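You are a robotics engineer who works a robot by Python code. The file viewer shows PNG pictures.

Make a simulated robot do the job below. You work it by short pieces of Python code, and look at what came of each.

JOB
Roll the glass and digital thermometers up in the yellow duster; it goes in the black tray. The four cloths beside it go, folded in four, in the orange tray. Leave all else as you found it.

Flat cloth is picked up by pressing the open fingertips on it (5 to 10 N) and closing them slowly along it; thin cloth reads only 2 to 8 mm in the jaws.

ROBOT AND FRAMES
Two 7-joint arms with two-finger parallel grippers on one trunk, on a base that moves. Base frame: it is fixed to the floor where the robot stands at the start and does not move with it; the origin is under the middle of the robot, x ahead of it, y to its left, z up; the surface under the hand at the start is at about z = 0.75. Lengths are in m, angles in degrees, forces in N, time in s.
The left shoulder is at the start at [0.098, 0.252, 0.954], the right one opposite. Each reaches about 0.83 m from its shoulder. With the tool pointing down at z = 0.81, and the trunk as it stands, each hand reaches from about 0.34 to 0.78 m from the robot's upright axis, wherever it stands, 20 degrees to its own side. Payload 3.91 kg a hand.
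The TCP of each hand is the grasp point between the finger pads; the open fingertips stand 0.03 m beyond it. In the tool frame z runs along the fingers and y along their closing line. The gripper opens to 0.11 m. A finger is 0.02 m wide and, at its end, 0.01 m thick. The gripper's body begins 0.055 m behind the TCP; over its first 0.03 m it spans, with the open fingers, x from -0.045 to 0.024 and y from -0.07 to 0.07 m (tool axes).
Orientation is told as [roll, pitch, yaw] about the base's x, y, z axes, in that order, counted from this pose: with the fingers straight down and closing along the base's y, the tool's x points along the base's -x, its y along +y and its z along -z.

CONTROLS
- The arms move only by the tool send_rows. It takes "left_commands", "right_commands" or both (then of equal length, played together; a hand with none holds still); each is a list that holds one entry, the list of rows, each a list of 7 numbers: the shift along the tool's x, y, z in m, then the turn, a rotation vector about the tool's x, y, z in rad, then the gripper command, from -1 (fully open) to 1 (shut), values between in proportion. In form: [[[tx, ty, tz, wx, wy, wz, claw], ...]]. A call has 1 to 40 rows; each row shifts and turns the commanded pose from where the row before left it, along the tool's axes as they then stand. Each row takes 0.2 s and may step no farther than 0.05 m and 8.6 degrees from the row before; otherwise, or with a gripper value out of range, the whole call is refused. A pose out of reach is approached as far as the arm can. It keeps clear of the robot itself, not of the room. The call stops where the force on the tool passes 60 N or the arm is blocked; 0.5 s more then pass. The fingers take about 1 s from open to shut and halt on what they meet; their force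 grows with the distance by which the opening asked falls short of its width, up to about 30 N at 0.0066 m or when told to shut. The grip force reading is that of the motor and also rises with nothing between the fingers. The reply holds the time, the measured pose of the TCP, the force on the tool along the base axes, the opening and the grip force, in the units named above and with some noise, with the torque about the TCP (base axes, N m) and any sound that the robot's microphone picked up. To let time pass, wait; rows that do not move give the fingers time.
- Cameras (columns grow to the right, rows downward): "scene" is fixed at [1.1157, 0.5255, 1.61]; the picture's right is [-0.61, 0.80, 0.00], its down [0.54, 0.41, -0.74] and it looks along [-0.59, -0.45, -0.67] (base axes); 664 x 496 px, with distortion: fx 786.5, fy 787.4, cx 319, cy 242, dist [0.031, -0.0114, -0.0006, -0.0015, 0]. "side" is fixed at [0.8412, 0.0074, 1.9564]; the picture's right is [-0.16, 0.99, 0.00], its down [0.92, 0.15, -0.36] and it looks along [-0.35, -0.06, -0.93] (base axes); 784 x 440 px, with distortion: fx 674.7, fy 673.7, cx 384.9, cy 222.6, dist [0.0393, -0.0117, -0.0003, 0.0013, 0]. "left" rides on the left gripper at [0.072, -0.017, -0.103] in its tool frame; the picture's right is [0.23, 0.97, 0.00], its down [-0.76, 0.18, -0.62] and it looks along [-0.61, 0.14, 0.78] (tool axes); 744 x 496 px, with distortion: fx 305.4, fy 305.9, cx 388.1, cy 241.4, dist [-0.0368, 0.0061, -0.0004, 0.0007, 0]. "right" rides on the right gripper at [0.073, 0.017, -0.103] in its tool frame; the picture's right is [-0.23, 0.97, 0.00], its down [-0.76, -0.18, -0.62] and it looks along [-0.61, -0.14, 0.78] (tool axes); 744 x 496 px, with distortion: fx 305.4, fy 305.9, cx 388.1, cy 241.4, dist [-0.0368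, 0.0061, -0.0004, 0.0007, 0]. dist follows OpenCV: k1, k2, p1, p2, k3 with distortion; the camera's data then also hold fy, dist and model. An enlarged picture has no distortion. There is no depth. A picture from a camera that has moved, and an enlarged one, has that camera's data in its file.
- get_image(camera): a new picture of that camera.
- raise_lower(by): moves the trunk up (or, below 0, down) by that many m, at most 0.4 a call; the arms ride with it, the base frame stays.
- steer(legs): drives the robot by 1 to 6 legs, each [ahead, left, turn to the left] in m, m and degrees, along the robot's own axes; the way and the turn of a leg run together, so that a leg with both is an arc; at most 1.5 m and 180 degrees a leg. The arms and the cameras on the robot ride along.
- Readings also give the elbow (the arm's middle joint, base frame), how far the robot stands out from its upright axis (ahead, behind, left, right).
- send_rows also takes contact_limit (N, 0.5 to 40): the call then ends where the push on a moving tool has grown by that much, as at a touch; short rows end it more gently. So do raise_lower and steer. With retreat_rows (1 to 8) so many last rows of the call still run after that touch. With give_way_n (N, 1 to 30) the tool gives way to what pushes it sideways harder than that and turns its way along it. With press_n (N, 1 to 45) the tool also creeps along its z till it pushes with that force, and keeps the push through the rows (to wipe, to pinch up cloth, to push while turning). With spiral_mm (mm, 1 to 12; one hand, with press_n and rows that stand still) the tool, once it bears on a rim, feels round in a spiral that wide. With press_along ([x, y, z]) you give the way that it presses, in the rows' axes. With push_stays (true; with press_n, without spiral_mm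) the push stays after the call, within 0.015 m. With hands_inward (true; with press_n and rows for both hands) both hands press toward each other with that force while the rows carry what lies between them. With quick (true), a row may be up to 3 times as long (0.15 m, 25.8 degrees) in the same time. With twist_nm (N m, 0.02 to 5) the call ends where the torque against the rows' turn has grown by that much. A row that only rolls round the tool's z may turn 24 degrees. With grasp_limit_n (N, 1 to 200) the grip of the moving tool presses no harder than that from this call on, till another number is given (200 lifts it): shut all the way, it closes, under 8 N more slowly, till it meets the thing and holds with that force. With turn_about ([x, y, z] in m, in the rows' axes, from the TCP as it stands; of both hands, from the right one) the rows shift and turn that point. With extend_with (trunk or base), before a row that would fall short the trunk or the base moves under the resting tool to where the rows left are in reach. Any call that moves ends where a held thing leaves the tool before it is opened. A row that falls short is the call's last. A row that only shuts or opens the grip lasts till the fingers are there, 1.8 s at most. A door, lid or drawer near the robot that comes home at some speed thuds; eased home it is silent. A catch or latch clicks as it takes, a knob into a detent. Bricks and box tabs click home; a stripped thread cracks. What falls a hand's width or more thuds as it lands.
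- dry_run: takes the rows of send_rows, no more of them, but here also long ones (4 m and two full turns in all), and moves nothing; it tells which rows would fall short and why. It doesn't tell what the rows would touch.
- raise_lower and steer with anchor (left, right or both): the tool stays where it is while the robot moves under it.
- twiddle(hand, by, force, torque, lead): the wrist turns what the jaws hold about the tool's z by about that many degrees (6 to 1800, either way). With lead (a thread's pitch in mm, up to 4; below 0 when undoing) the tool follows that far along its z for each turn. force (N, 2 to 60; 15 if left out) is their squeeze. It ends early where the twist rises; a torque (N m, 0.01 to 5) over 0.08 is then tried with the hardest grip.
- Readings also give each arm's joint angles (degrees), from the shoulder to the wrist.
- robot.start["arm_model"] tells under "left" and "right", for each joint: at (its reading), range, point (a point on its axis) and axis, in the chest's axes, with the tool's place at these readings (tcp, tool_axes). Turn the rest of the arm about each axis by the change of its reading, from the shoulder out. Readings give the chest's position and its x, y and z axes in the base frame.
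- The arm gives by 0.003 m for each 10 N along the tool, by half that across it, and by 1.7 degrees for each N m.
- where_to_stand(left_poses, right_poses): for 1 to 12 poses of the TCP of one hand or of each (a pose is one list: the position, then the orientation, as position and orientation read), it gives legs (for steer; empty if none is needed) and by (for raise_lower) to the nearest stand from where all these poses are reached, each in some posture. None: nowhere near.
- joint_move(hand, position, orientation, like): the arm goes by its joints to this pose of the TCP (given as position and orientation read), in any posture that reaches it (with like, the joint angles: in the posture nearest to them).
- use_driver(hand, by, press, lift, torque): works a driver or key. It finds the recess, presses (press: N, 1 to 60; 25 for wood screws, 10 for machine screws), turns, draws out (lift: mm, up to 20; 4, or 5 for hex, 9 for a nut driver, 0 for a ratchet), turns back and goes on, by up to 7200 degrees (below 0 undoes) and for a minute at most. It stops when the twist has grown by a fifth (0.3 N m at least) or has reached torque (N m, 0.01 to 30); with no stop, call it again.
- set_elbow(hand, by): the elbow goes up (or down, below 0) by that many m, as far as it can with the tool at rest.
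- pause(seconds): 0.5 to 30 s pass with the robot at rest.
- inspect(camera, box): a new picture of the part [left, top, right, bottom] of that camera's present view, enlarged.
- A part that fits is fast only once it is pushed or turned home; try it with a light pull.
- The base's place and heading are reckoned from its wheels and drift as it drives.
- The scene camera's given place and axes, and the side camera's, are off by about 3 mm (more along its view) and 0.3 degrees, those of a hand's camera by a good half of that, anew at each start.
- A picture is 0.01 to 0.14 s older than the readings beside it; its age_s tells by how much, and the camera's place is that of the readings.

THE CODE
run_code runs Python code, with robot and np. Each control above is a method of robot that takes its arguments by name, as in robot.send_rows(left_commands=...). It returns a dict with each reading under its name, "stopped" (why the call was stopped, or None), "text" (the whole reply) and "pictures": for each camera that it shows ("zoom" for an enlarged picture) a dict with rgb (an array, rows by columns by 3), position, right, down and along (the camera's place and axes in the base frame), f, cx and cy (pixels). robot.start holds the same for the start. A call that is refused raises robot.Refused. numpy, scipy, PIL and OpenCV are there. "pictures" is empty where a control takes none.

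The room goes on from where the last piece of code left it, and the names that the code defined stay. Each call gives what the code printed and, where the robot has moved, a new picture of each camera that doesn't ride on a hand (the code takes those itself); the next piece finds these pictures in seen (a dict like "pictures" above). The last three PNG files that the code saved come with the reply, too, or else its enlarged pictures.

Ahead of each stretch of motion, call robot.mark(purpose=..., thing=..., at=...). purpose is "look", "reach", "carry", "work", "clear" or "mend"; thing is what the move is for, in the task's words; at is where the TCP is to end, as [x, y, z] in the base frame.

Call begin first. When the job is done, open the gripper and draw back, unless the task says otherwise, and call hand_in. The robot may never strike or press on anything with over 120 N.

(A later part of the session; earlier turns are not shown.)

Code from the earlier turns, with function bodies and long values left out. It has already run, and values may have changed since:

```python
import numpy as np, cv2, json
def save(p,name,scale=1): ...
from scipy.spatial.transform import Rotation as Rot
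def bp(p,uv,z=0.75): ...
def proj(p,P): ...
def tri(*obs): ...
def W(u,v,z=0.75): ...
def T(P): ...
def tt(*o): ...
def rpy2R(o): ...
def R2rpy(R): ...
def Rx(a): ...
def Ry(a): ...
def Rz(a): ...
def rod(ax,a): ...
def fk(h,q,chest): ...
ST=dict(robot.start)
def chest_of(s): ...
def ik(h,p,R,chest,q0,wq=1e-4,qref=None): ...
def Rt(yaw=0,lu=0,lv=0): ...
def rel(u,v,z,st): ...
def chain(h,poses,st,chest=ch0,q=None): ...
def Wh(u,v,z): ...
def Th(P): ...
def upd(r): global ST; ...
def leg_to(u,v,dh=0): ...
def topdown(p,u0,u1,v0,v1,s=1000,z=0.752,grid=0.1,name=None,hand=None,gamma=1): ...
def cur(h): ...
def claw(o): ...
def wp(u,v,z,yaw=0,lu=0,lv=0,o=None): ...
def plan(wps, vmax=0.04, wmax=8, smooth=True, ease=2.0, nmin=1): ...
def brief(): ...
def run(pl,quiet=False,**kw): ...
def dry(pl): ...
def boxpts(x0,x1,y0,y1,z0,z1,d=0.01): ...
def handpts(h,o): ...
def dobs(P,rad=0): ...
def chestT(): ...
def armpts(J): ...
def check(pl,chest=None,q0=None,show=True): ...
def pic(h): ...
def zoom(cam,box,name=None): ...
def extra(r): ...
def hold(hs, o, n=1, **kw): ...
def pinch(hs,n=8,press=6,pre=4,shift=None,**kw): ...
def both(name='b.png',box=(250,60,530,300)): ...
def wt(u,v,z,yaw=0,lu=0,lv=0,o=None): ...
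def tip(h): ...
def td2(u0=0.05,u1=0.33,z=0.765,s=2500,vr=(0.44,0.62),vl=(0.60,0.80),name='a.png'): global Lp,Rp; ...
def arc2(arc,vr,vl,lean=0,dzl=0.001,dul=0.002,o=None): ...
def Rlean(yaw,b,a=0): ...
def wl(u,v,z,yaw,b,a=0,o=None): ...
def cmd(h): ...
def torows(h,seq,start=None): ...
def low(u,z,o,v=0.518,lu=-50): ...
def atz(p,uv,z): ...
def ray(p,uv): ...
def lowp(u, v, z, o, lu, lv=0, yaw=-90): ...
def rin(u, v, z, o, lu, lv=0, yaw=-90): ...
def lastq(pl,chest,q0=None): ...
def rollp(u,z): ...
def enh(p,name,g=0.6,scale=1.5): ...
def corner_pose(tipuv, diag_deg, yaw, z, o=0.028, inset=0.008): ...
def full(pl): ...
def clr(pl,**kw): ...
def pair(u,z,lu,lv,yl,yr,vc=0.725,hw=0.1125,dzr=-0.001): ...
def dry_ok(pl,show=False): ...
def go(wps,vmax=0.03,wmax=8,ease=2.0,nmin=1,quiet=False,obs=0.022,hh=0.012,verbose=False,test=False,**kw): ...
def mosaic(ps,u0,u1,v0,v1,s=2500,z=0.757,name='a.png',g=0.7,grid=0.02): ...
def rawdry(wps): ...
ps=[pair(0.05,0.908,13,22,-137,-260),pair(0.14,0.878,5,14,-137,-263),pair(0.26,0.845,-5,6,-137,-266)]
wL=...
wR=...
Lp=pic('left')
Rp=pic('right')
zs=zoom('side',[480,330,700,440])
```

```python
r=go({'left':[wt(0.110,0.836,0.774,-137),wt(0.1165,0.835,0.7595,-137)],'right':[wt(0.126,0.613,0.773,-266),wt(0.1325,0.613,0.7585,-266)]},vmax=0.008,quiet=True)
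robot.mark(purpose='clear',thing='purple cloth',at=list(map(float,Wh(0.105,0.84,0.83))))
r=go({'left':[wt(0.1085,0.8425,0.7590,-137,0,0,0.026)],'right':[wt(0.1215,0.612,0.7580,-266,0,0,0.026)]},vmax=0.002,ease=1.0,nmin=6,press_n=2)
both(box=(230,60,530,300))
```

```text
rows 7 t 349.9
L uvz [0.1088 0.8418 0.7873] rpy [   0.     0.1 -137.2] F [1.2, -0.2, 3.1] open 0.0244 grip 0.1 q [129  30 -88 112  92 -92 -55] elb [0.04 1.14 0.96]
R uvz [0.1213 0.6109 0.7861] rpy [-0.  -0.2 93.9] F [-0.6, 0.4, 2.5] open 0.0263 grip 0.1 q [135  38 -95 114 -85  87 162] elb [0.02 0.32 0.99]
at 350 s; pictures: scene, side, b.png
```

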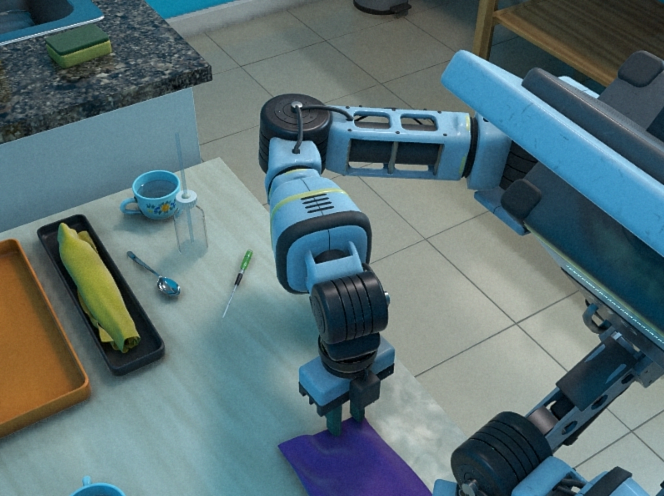

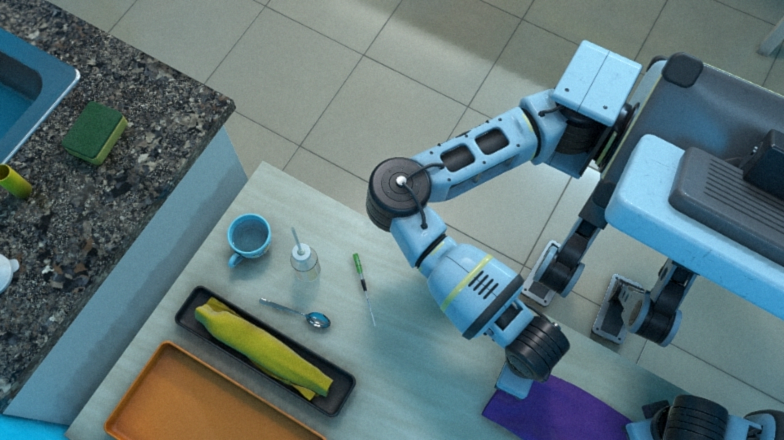

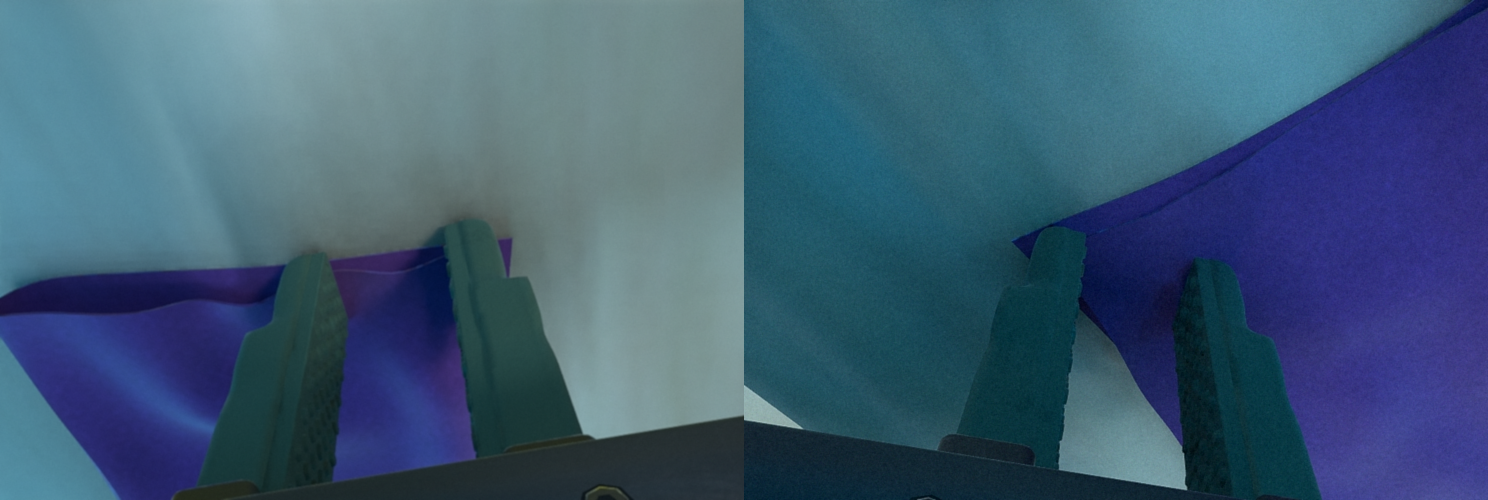

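```python
c0,Rc=chestT()
def robot_uv():
    x,y,hd=ST['robot x, y, heading']; return np.array(Th(np.array([x,y,0.0])))[:2]
ruv=robot_uv(); print(ruv,c0)
def layseq(v,yaw,lv=0):
    w=[wt(0.50,v,0.93,yaw,-55,lv,0),wt(0.535,v,0.875,yaw,-55,lv,0),wt(0.475,v,0.815,yaw,-42,lv,0),wt(0.417,v,0.765,yaw,-28,lv,0)]
    return w
print(wt(0.5,0.3,0.9,-90,-55,0,0))
def interp(ws,n=5):
    from scipy.spatial.transform import Slerp
    out=[]
    for a,b in zip(ws[:-1],ws[1:]):
        sl=Slerp([0,1],Rot.from_matrix([a[1],b[1]]))
        for t in np.linspace(0,1,n,endpoint=False): out.append((a[0]+(b[0]-a[0])*t,sl(t).as_matrix(),0.0))
    out.append((ws[-1][0],ws[-1][1],0.0)); return out
Q0={'left':np.array([143,14,-87,64,100,-102,-38.]),'right':np.array([147,22,-96,66,-74,98,-46.])}
for h,v,stands in [('right',0.30,[(-0.31,0.75),(-0.31,0.68),(-0.31,0.6),(-0.31,0.33)]),('right',0.145,[(-0.31,0.6),(-0.31,0.45),(-0.31,0.33),(-0.31,0.25)]),('left',0.30,[(-0.31,0.42),(-0.31,0.33),(-0.31,0.25)]),('left',0.145,[(-0.31,0.25),(-0.31,0.15)])]:
    for st in stands:
        d=np.array([st[0]-ruv[0],st[1]-ruv[1],0])
        print(h,v,st,end=' | ')
        check({h:interp(layseq(v,-90))},chest=(c0+d,Rc),q0=Q0)
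```

```text
[-0.3578  0.7476] [-0.2806  0.7482  0.9713]
(array([0.4754, 0.3   , 0.9172]), array([[-0.    ,  0.5736,  0.8192],
       [ 1.    ,  0.    ,  0.    ],
       [-0.    ,  0.8192, -0.5736]]), 0)
right 0.3 (-0.31, 0.75) | right hand {} arm {'straw': 0.018, 'cap': 0.062, 'bottle': 0.075} zmin 0.760 ikerr 0.0000 qmin [ 134.   44. -101.   50.  -99.   38.  -79.] qmax [141.  53. -95.  68. -92.  59. -72.]
right 0.3 (-0.31, 0.68) | right hand {} arm {'straw': -0.011, 'cap': 0.054, 'bottle': 0.069} zmin 0.760 ikerr 0.0000 qmin [ 135.   41. -102.   59. -108.   40.  -61.] qmax [142.  50. -97.  75. -97.  60. -58.]
right 0.3 (-0.31, 0.6) | right hand {} arm {'straw': -0.046, 'cap': 0.052, 'bottle': 0.068} zmin 0.760 ikerr 0.0000 qmin [ 135.   36. -101.   64. -117.   44.  -49.] qmax [ 142.   43.  -97.   79. -102.   63.  -45.]
right 0.3 (-0.31, 0.33) | right hand {} arm {'straw': 0.011, 'cap': 0.065, 'bottle': 0.079, 'counter': 0.051} zmin 0.760 ikerr 0.0000 qmin [ 135.    0. -105.   46. -119.   52.  -28.] qmax [ 145.    8. -102.   65. -103.   68.  -24.]
right 0.145 (-0.31, 0.6) | right hand {} arm {'straw': 0.009, 'cap': 0.059, 'bottle': 0.072, 'counter': 0.068} zmin 0.760 ikerr 0.0000 qmin [ 134.   44. -101.   49.  -98.   38.  -80.] qmax [141.  53. -95.  67. -92.  59. -73.]
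right 0.145 (-0.31, 0.45) | right hand {} arm {'straw': 0.063, 'counter': 0.019} zmin 0.760 ikerr 0.0000 qmin [ 135.   36. -101.   64. -116.   44.  -50.] qmax [ 142.   44.  -97.   79. -102.   62.  -46.]
right 0.145 (-0.31, 0.33) | right hand {} arm {'sponge': 0.041, 'counter': 0.019} zmin 0.760 ikerr 0.0000 qmin [ 134.   24. -101.   64. -123.   50.  -36.] qmax [ 143.   30.  -98.   79. -105.   66.  -32.]
right 0.145 (-0.31, 0.25) | right hand {} arm {'sponge': 0.018, 'counter': 0.019} zmin 0.760 ikerr 0.0000 qmin [ 135.   13. -102.   58. -123.   52.  -30.] qmax [ 144.   20. -100.   74. -105.   68.  -26.]
left 0.3 (-0.31, 0.42) | left hand {} arm {} zmin 0.760 ikerr 0.0377 qmin [128. -22. -90.  21.  48. -70. -37.] qmax [138. -22. -90.  27.  68. -49. -33.]
left 0.3 (-0.31, 0.33) | left hand {} arm {} zmin 0.760 ikerr 0.0000 qmin [ 132.  -17. -101.   19.   62.  -70.  -39.] qmax [143.  -4. -98.  51.  75. -50. -28.]
left 0.3 (-0.31, 0.25) | left hand {} arm {} zmin 0.760 ikerr 0.0000 qmin [132.   3. -98.  48.  56. -71. -30.] qmax [142.  10. -96.  66.  72. -53. -27.]
left 0.145 (-0.31, 0.25) | left hand {} arm {'straw': 0.01, 'cap': 0.048, 'bottle': 0.062} zmin 0.760 ikerr 0.0303 qmin [128. -22. -90.  20.  50. -71. -39.] qmax [138. -22. -90.  25.  69. -49. -35.]
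left 0.145 (-0.31, 0.15) | left hand {} arm {'straw': 0.031, 'cap': 0.067, 'bottle': 0.079} zmin 0.760 ikerr 0.0000 qmin [ 132.   -9. -100.   33.   60.  -71.  -33.] qmax [142.   1. -98.  57.  73. -52. -27.]
at 350 s; pictures: none, as the robot has not moved
```

```python
robot.mark(purpose='reach',thing='purple cloth',at=list(map(float,Wh(0.155,0.729,0.79))))
wL=[wt(0.108,0.845,0.795,-135,0,0,0.028),wt(0.11,0.93,0.875,-112,0,0,0.028),wt(0.115,1.03,0.90,-90,0,0,0.028)]
wR=[wt(0.123,0.613,0.795,-262,0,0,0.03),wt(0.14,0.675,0.85,-222,0,0,0.032),wt(0.153,0.729,0.845,-180,0,0,0.032)]
r=go({'left':wL,'right':wR},vmax=0.03,wmax=8)
Lp=pic('left'); Rp=pic('right')
mosaic([Rp,Lp],0.05,0.26,0.57,0.89,s=2200)
enh(Lp,'l.png',0.7,1.3)
```

```text
rows 14 t 353.3
L uvz [0.1148 1.0301 0.9307] rpy [  0.    0.  -89.6] F [0.6, 0.4, 0.1] open 0.0283 grip 0.0 q [ 142   55  -78  110  106 -109  -32] elb [-0.06  1.26  1.01]
R uvz [0.1526 0.7303 0.8743] rpy [   0.5    0.1 -179.7] F [-0.7, 0.4, 0.1] open 0.0322 grip 0.0 q [138  15 -84  92 -80  98  78] elb [0.06 0.44 1.02]
at 353 s; pictures: scene, side, a.png, l.png
```

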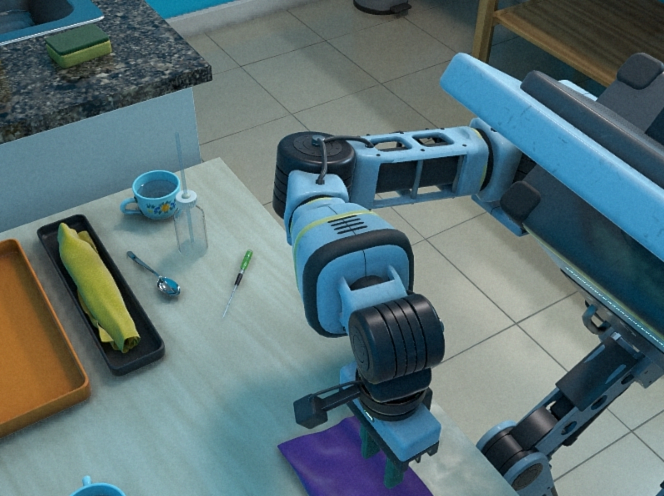

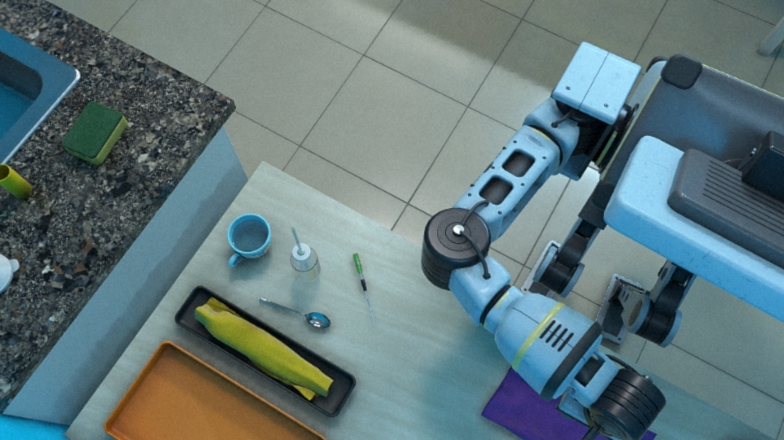

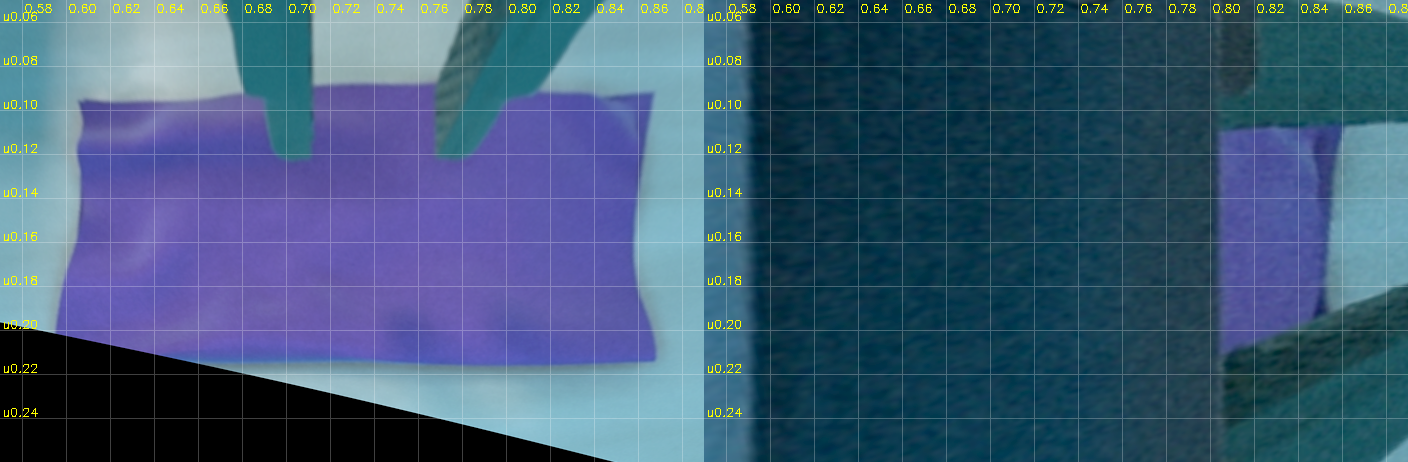

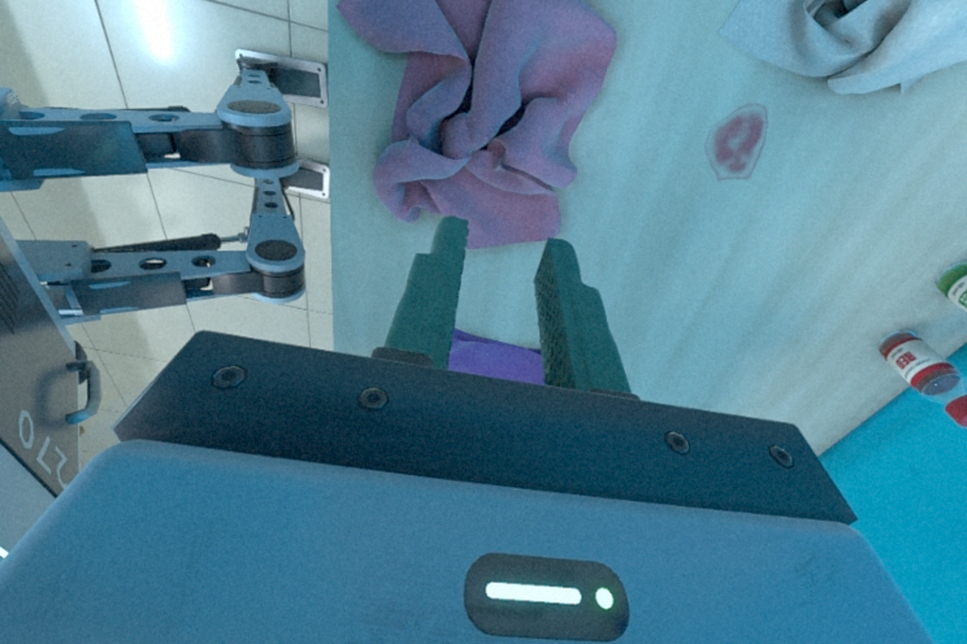

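```python
L_p1=Lp
r=go({'right':[wt(0.152,0.7325,0.7595,-180,0,0,0.034)]},vmax=0.018,quiet=True)
r=pinch(['right'],n=8,press=9,pre=2)
Rp=pic('right'); enh(Rp,'r.png',0.7,1.3)
```

```text
L uvz [0.1141 1.0298 0.9311] rpy [  0.    0.  -89.7] F [0.5, 0.3, 0.2] open 0.0283 grip 0.1 q [ 142   55  -78  110  106 -109  -32] elb [-0.06  1.26  1.01]
R uvz [0.1517 0.7324 0.7858] rpy [ -0.2   0.4 179.7] F [-0.3, -1.3, 8.6] open 0.0025 grip 3.4 q [130  16 -89  95 -88  91  80] elb [0.07 0.44 0.97]
at 363 s; pictures: scene, side, r.png
```

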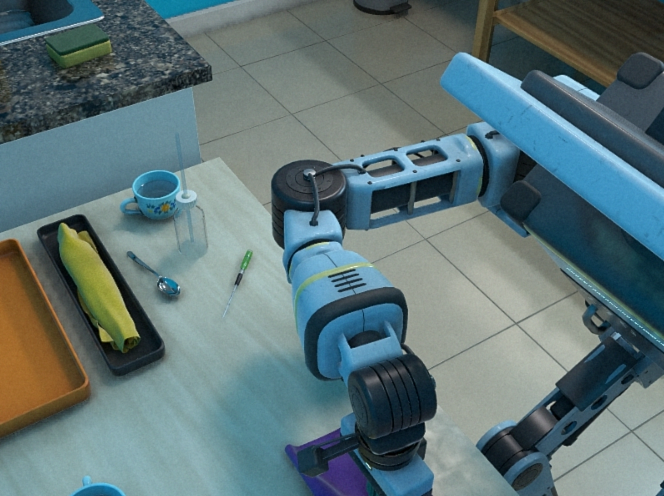

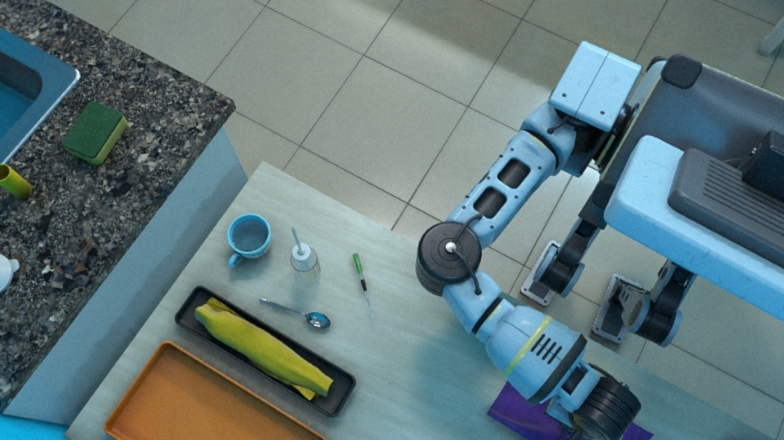

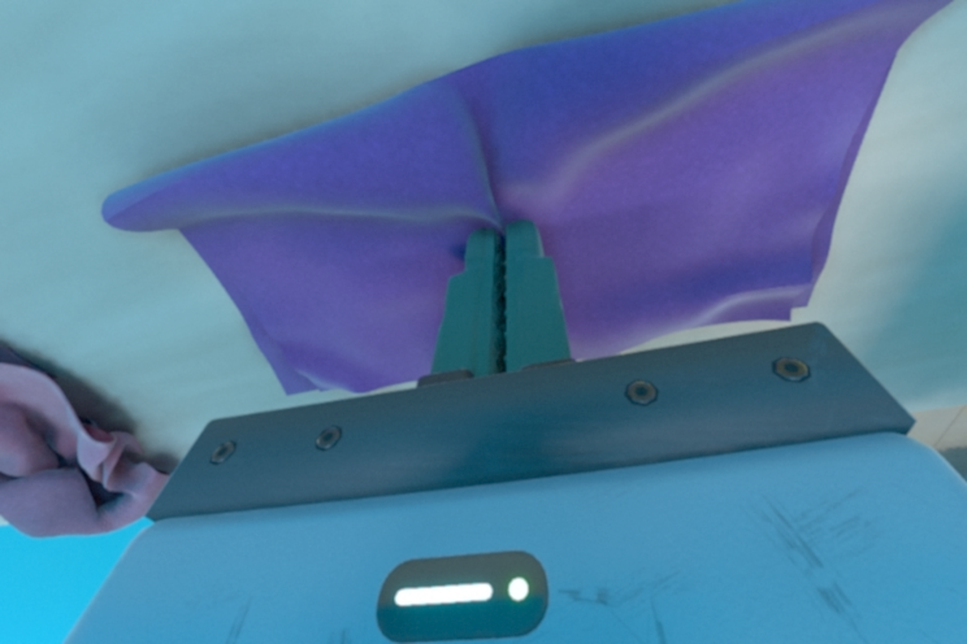

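```python
mosaic([Rp],0.05,0.26,0.57,0.89,s=3300)
zs=zoom('side',[470,360,680,440]); enh(zs,'z2.png',0.6,1.4)
zr=zoom('right',[560,150,700,270]); enh(zr,'z1.png',0.6,1.0)
```

```text
at 363 s; pictures: a.png, z2.png, z1.png
```

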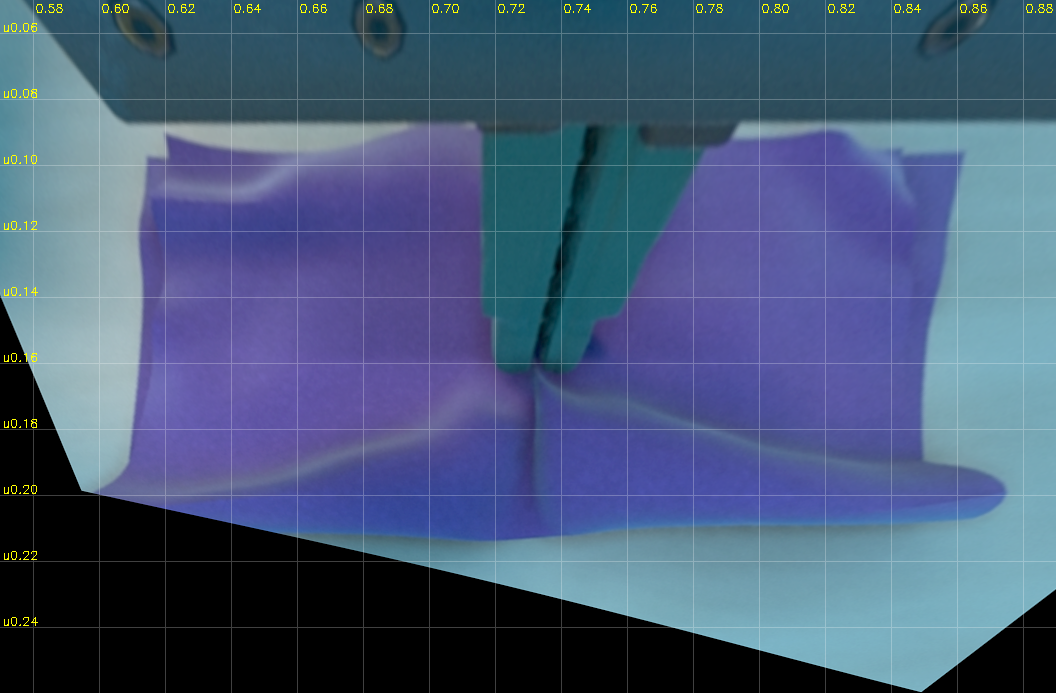

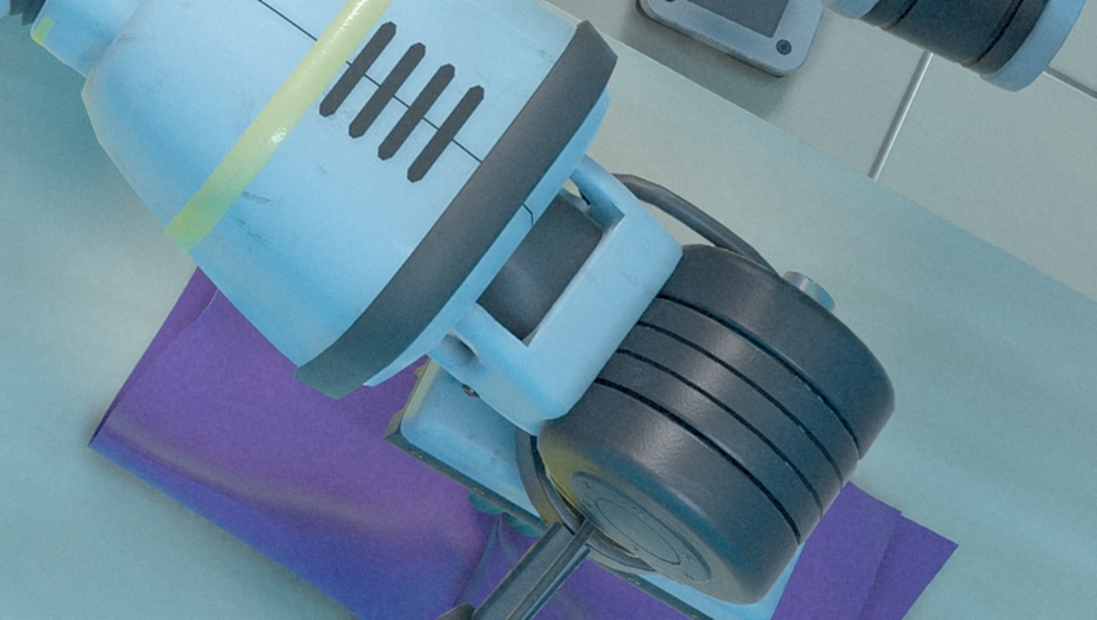

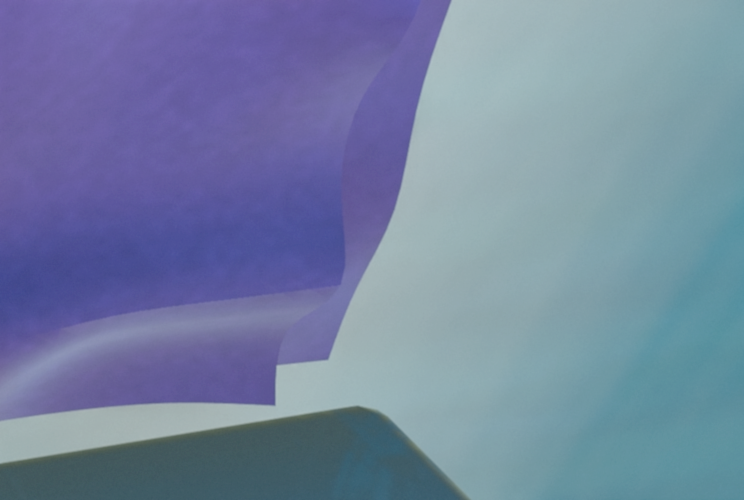

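```python
robot.mark(purpose='carry',thing='purple cloth',at=list(map(float,Wh(0.405,0.31,0.795))))
r=go({'right':[wt(0.152,0.7325,0.808,-180,0,0,0.0)]},vmax=0.01)
Rp=pic('right'); enh(Rp,'r.png',0.7,1.3)
zs=zoom('side',[470,360,680,440]); enh(zs,'z2.png',0.6,1.4)
zl=zoom('left',[300,200,480,320]); enh(zl,'z1.png',0.6,1.0)
```

```text
rows 8 t 365.2
L uvz [0.1144 1.0299 0.9308] rpy [  0.    0.  -89.7] F [0.5, 0.4, 0.1] open 0.0283 grip 0.0 q [ 142   55  -78  110  106 -109  -32] elb [-0.06  1.26  1.01]
R uvz [0.1537 0.7321 0.8353] rpy [ -0.1  -0.4 179.8] F [-0.5, 0.3, 0.1] open 0.0017 grip 29.5 q [134  16 -86  93 -84  95  79] elb [0.06 0.44 0.99]
at 365 s; pictures: scene, side, r.png, z2.png, z1.png
```

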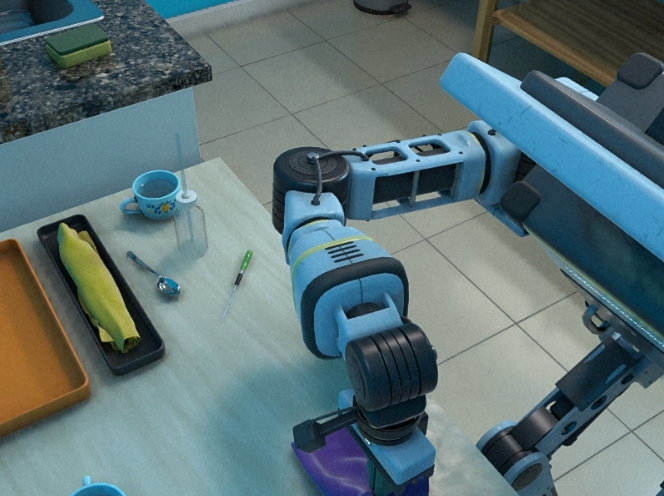

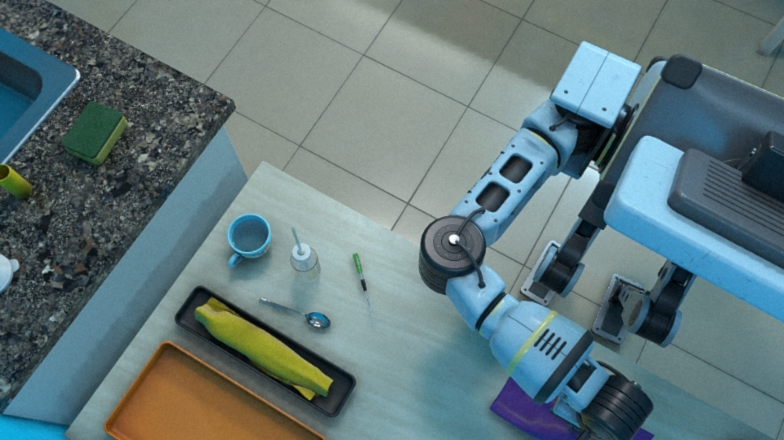

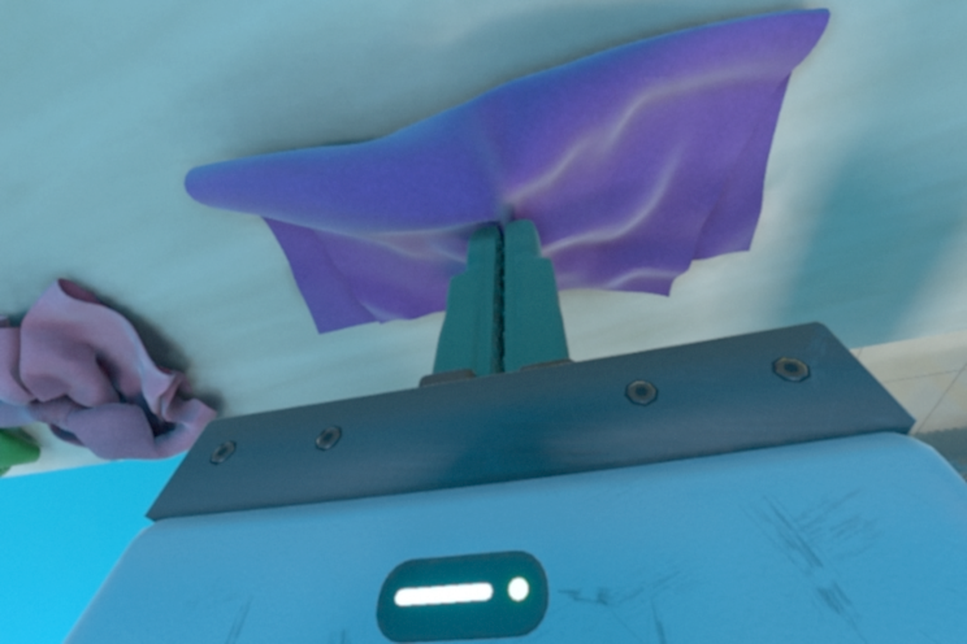

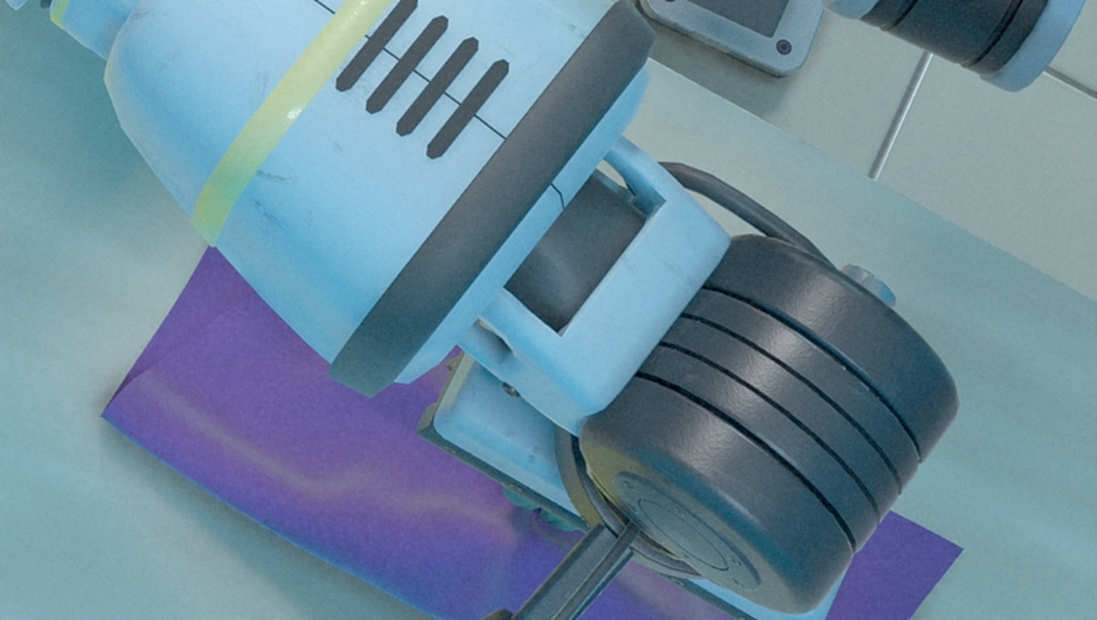

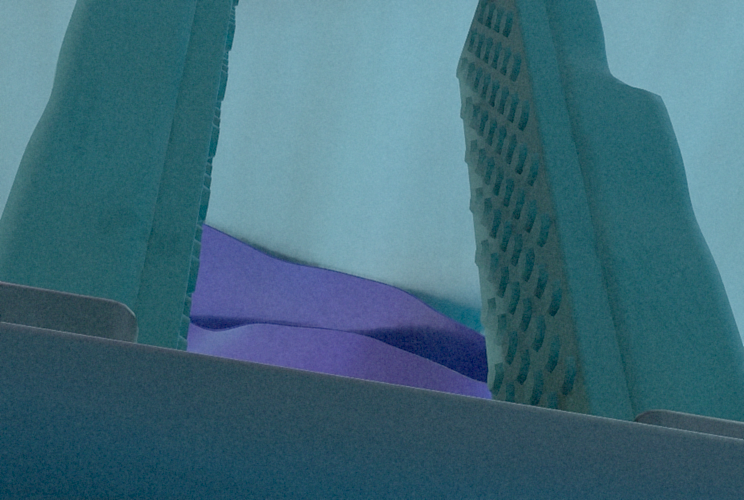

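```python
robot.mark(purpose='mend',thing='purple cloth',at=list(map(float,Wh(0.15,0.665,0.80))))
r=go({'right':[wt(0.152,0.7325,0.785,-180,0,0,0.0),wt(0.152,0.7325,0.763,-180,0,0,0.0)],'left':[wt(0.125,0.99,0.89,-90,0,0,0.035),wt(0.135,0.95,0.875,-90,0,0,0.04)]},vmax=0.015,quiet=True)
r=go({'right':[wt(0.152,0.7325,0.7605,-180,0,0,0.03),wt(0.152,0.7325,0.7605,-180,0,0,0.06)]},vmax=0.002,ease=1.0,nmin=6,quiet=True)
wR=[wt(0.152,0.73,0.80,-190,0,0,0.056),wt(0.15,0.69,0.825,-230,0,0,0.05),wt(0.148,0.655,0.81,-268,0,0,0.05)]
wL=[wt(0.14,0.93,0.865,-90,0,0,0.045),wt(0.145,0.87,0.84,-90,0,0,0.05),wt(0.145,0.815,0.81,-90,0,0,0.05)]
r=go({'left':wL,'right':wR},vmax=0.025)
Lp=pic('left'); Rp=pic('right')
mosaic([Rp,Lp],0.05,0.26,0.57,0.89,s=2200)
both(box=(150,0,600,330))
```

```text
rows 14 t 372.0
L uvz [0.1456 0.8145 0.8398] rpy [ -0.2   0.2 -89.6] F [0.5, 0.6, 0.3] open 0.0493 grip 0.1 q [135  23 -87 100  98 -95 -13] elb [0.05 1.11 1.  ]
R uvz [0.148  0.6546 0.8394] rpy [-0.1 -0.1 92. ] F [-0.6, 0.4, 0.0] open 0.0501 grip 0.0 q [138  29 -89 103 -81  93 163] elb [0.04 0.37 1.01]
at 372 s; pictures: scene, side, a.png, b.png
```

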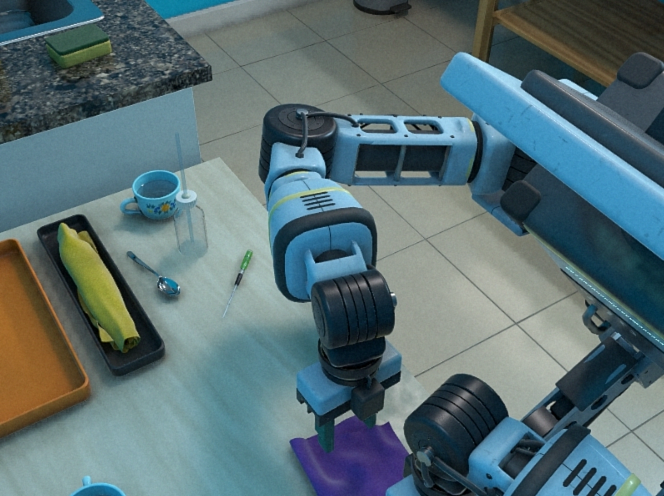

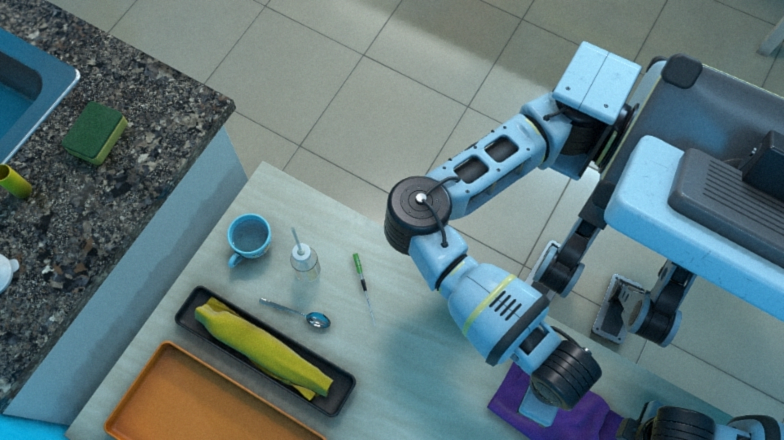

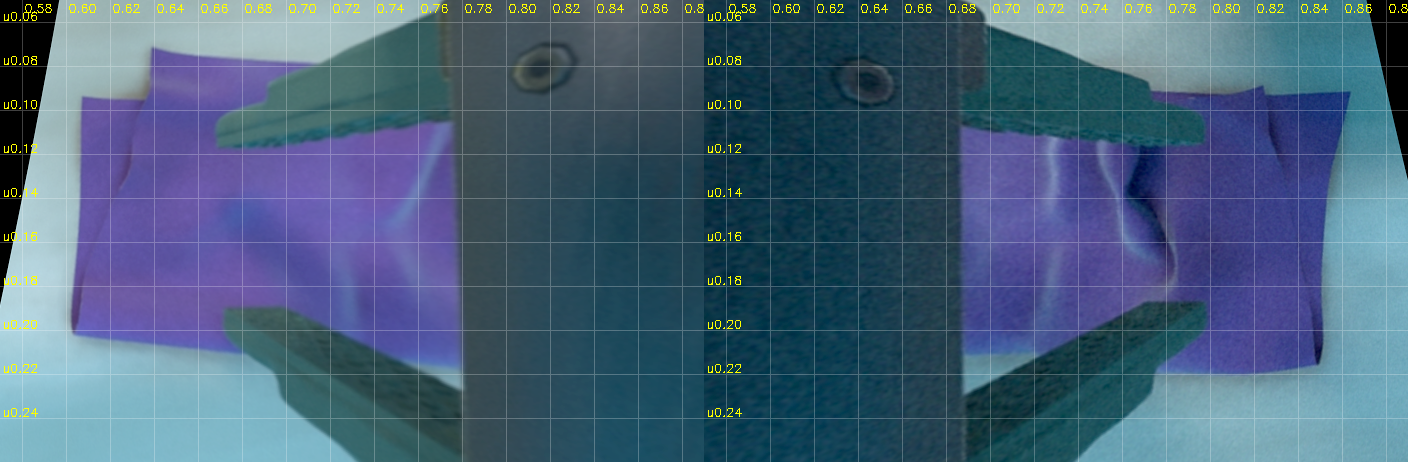

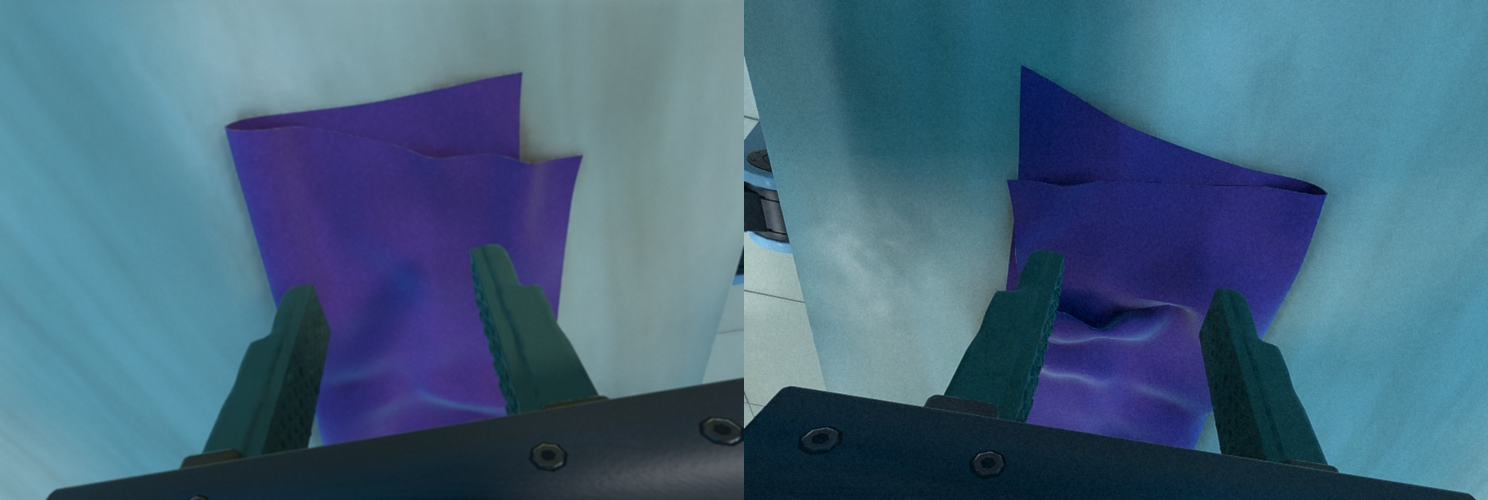

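```python
r=go({'left':[wt(0.115,0.809,0.785,-90,0,0,0.02),wt(0.108,0.808,0.7595,-90,0,0,0.008)],'right':[wt(0.112,0.656,0.785,-268,0,0,0.02),wt(0.102,0.656,0.7585,-268,0,0,0.008)]},vmax=0.014,quiet=True)
wL=[wt(0.108,0.8082,0.7595,-90,0,0,0.008),wt(0.110,0.846,0.7595,-90,0,0,0.008)]
wR=[wt(0.102,0.6558,0.7585,-268,0,0,0.008),wt(0.124,0.622,0.7585,-268,0,0,0.008)]
pl=plan({'left':wL,'right':wR},vmax=0.006,ease=1.5)
pl={h:[pl[h][0]]*2+list(pl[h]) for h in pl}
r=run(pl,press_n=2.5)
Lp=pic('left'); Rp=pic('right')
mosaic([Rp,Lp],0.05,0.26,0.57,0.89,s=2200)
```

```text
rows 11 t 376.8
L uvz [0.1105 0.8464 0.7876] rpy [  0.1  -0.5 -90.1] F [0.4, -1.3, 2.6] open 0.0084 grip 0.1 q [131  31 -90 112  93 -90  -9] elb [0.03 1.15 0.97]
R uvz [0.123  0.6224 0.7862] rpy [ 0.2 -0.1 91.9] F [-0.8, 2.2, 2.4] open 0.0084 grip 0.0 q [132  36 -92 112 -86  89 165] elb [0.03 0.33 0.98]
at 377 s; pictures: scene, side, a.png
```

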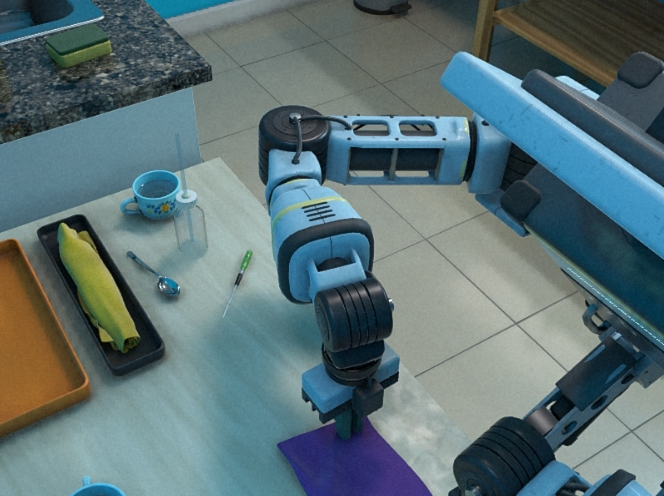

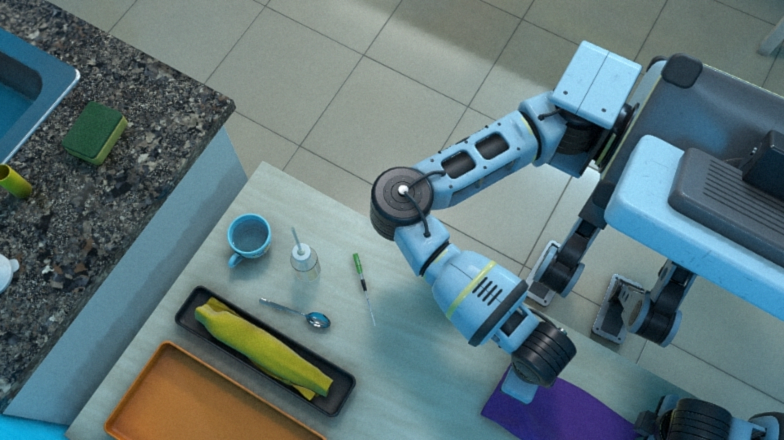

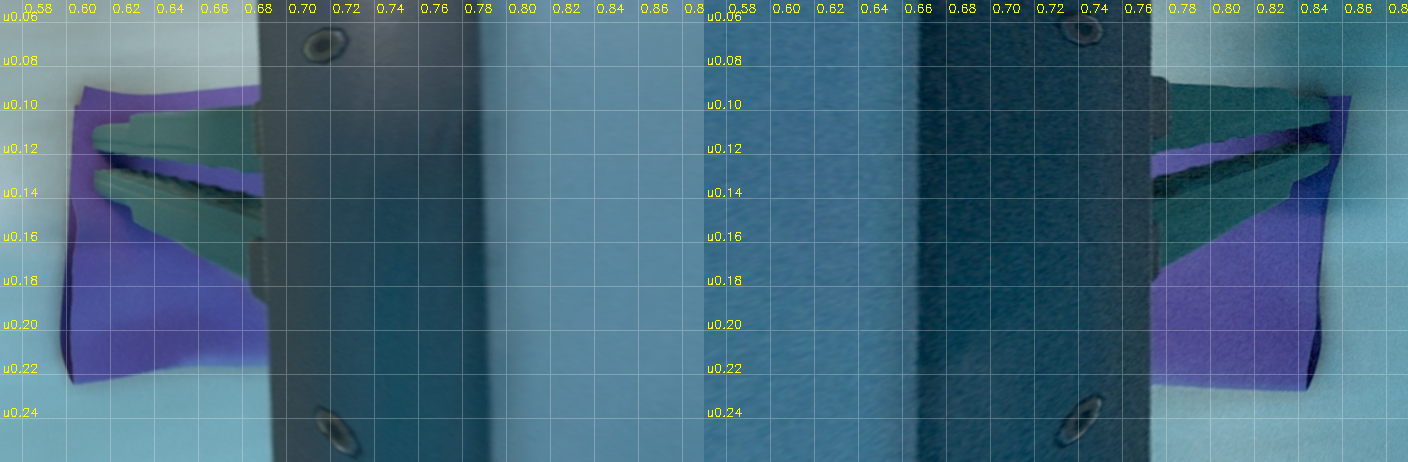

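```python
robot.mark(purpose='reach',thing='purple cloth',at=list(map(float,Wh(0.157,0.73,0.787))))
wL=[wt(0.110,0.848,0.79,-90,0,0,0.012),wt(0.11,0.91,0.86,-90,0,0,0.022),wt(0.11,0.97,0.89,-90,0,0,0.028),wt(0.11,0.99,0.89,-90,0,0,0.028)]
wR=[wt(0.124,0.622,0.79,-264,0,0,0.015),wt(0.14,0.675,0.83,-222,0,0,0.045),wt(0.157,0.73,0.815,-182,0,0,0.068),wt(0.157,0.731,0.795,-180,0,0,0.068)]
r=go({'left':wL,'right':wR},vmax=0.03,wmax=8,quiet=True)
Rp=pic('right'); R_h0=Rp
mosaic([Rp],0.05,0.26,0.57,0.89,s=3000)
```

```text
at 380 s; pictures: scene, side, a.png
```

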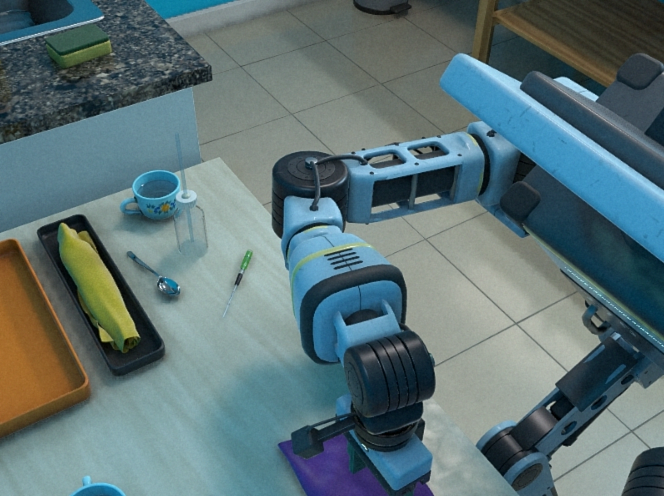

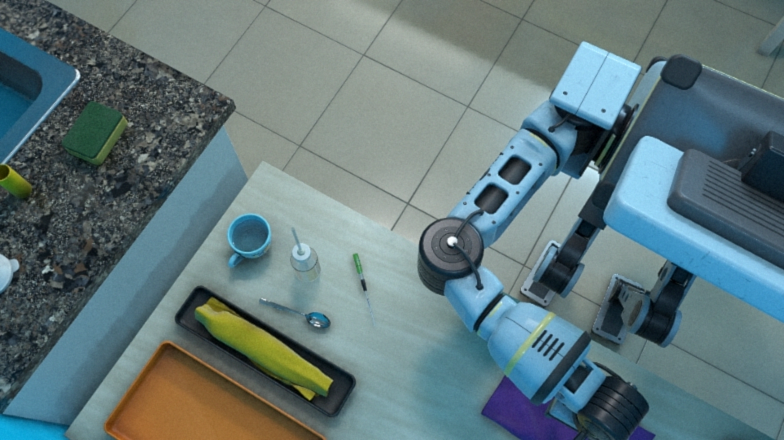

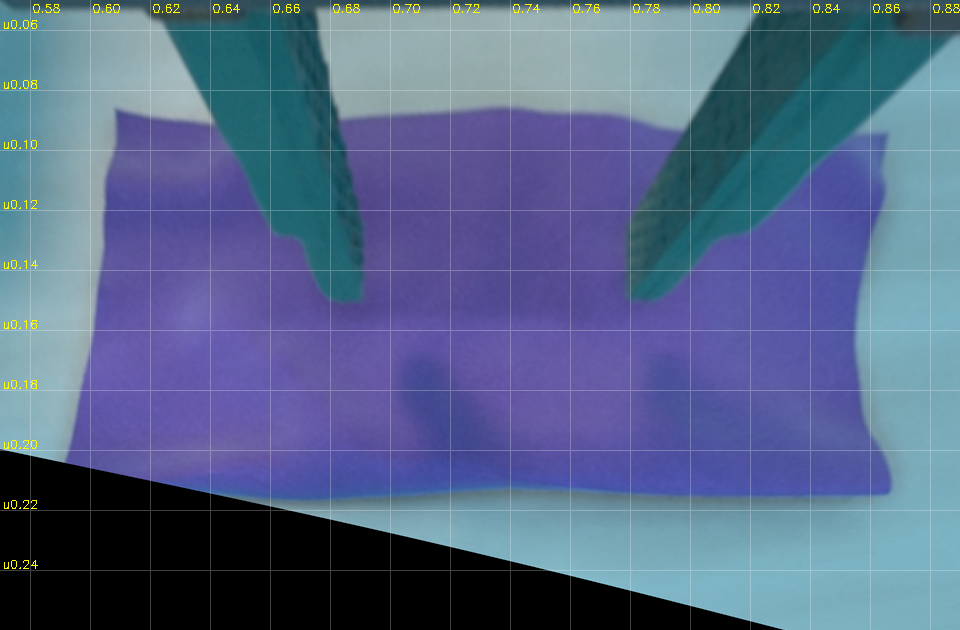

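```python
r=go({'right':[wt(0.158,0.731,0.7595,-180,0,0,0.068)]},vmax=0.012,quiet=True)
r=pinch(['right'],n=14,press=10,pre=2)
Rp=pic('right'); enh(Rp,'r.png',0.7,1.3)
mosaic([Rp],0.05,0.26,0.57,0.89,s=3000)
zs=zoom('side',[470,360,680,440]); enh(zs,'z2.png',0.6,1.4)
```

```text
L uvz [0.1101 0.9887 0.9205] rpy [  0.    0.4 -90.3] F [0.7, 0.4, 0.3] open 0.0286 grip 0.1 q [ 142   50  -80  112  107 -106  -26] elb [-0.04  1.24  1.02]
R uvz [0.1578 0.7311 0.786 ] rpy [ -0.1   0.1 179.9] F [-1.9, -1.0, 10.1] open 0.0028 grip 29.5 q [129  16 -88  94 -89  92  78] elb [0.07 0.44 0.96]
at 388 s; pictures: scene, side, r.png, a.png, z2.png
```

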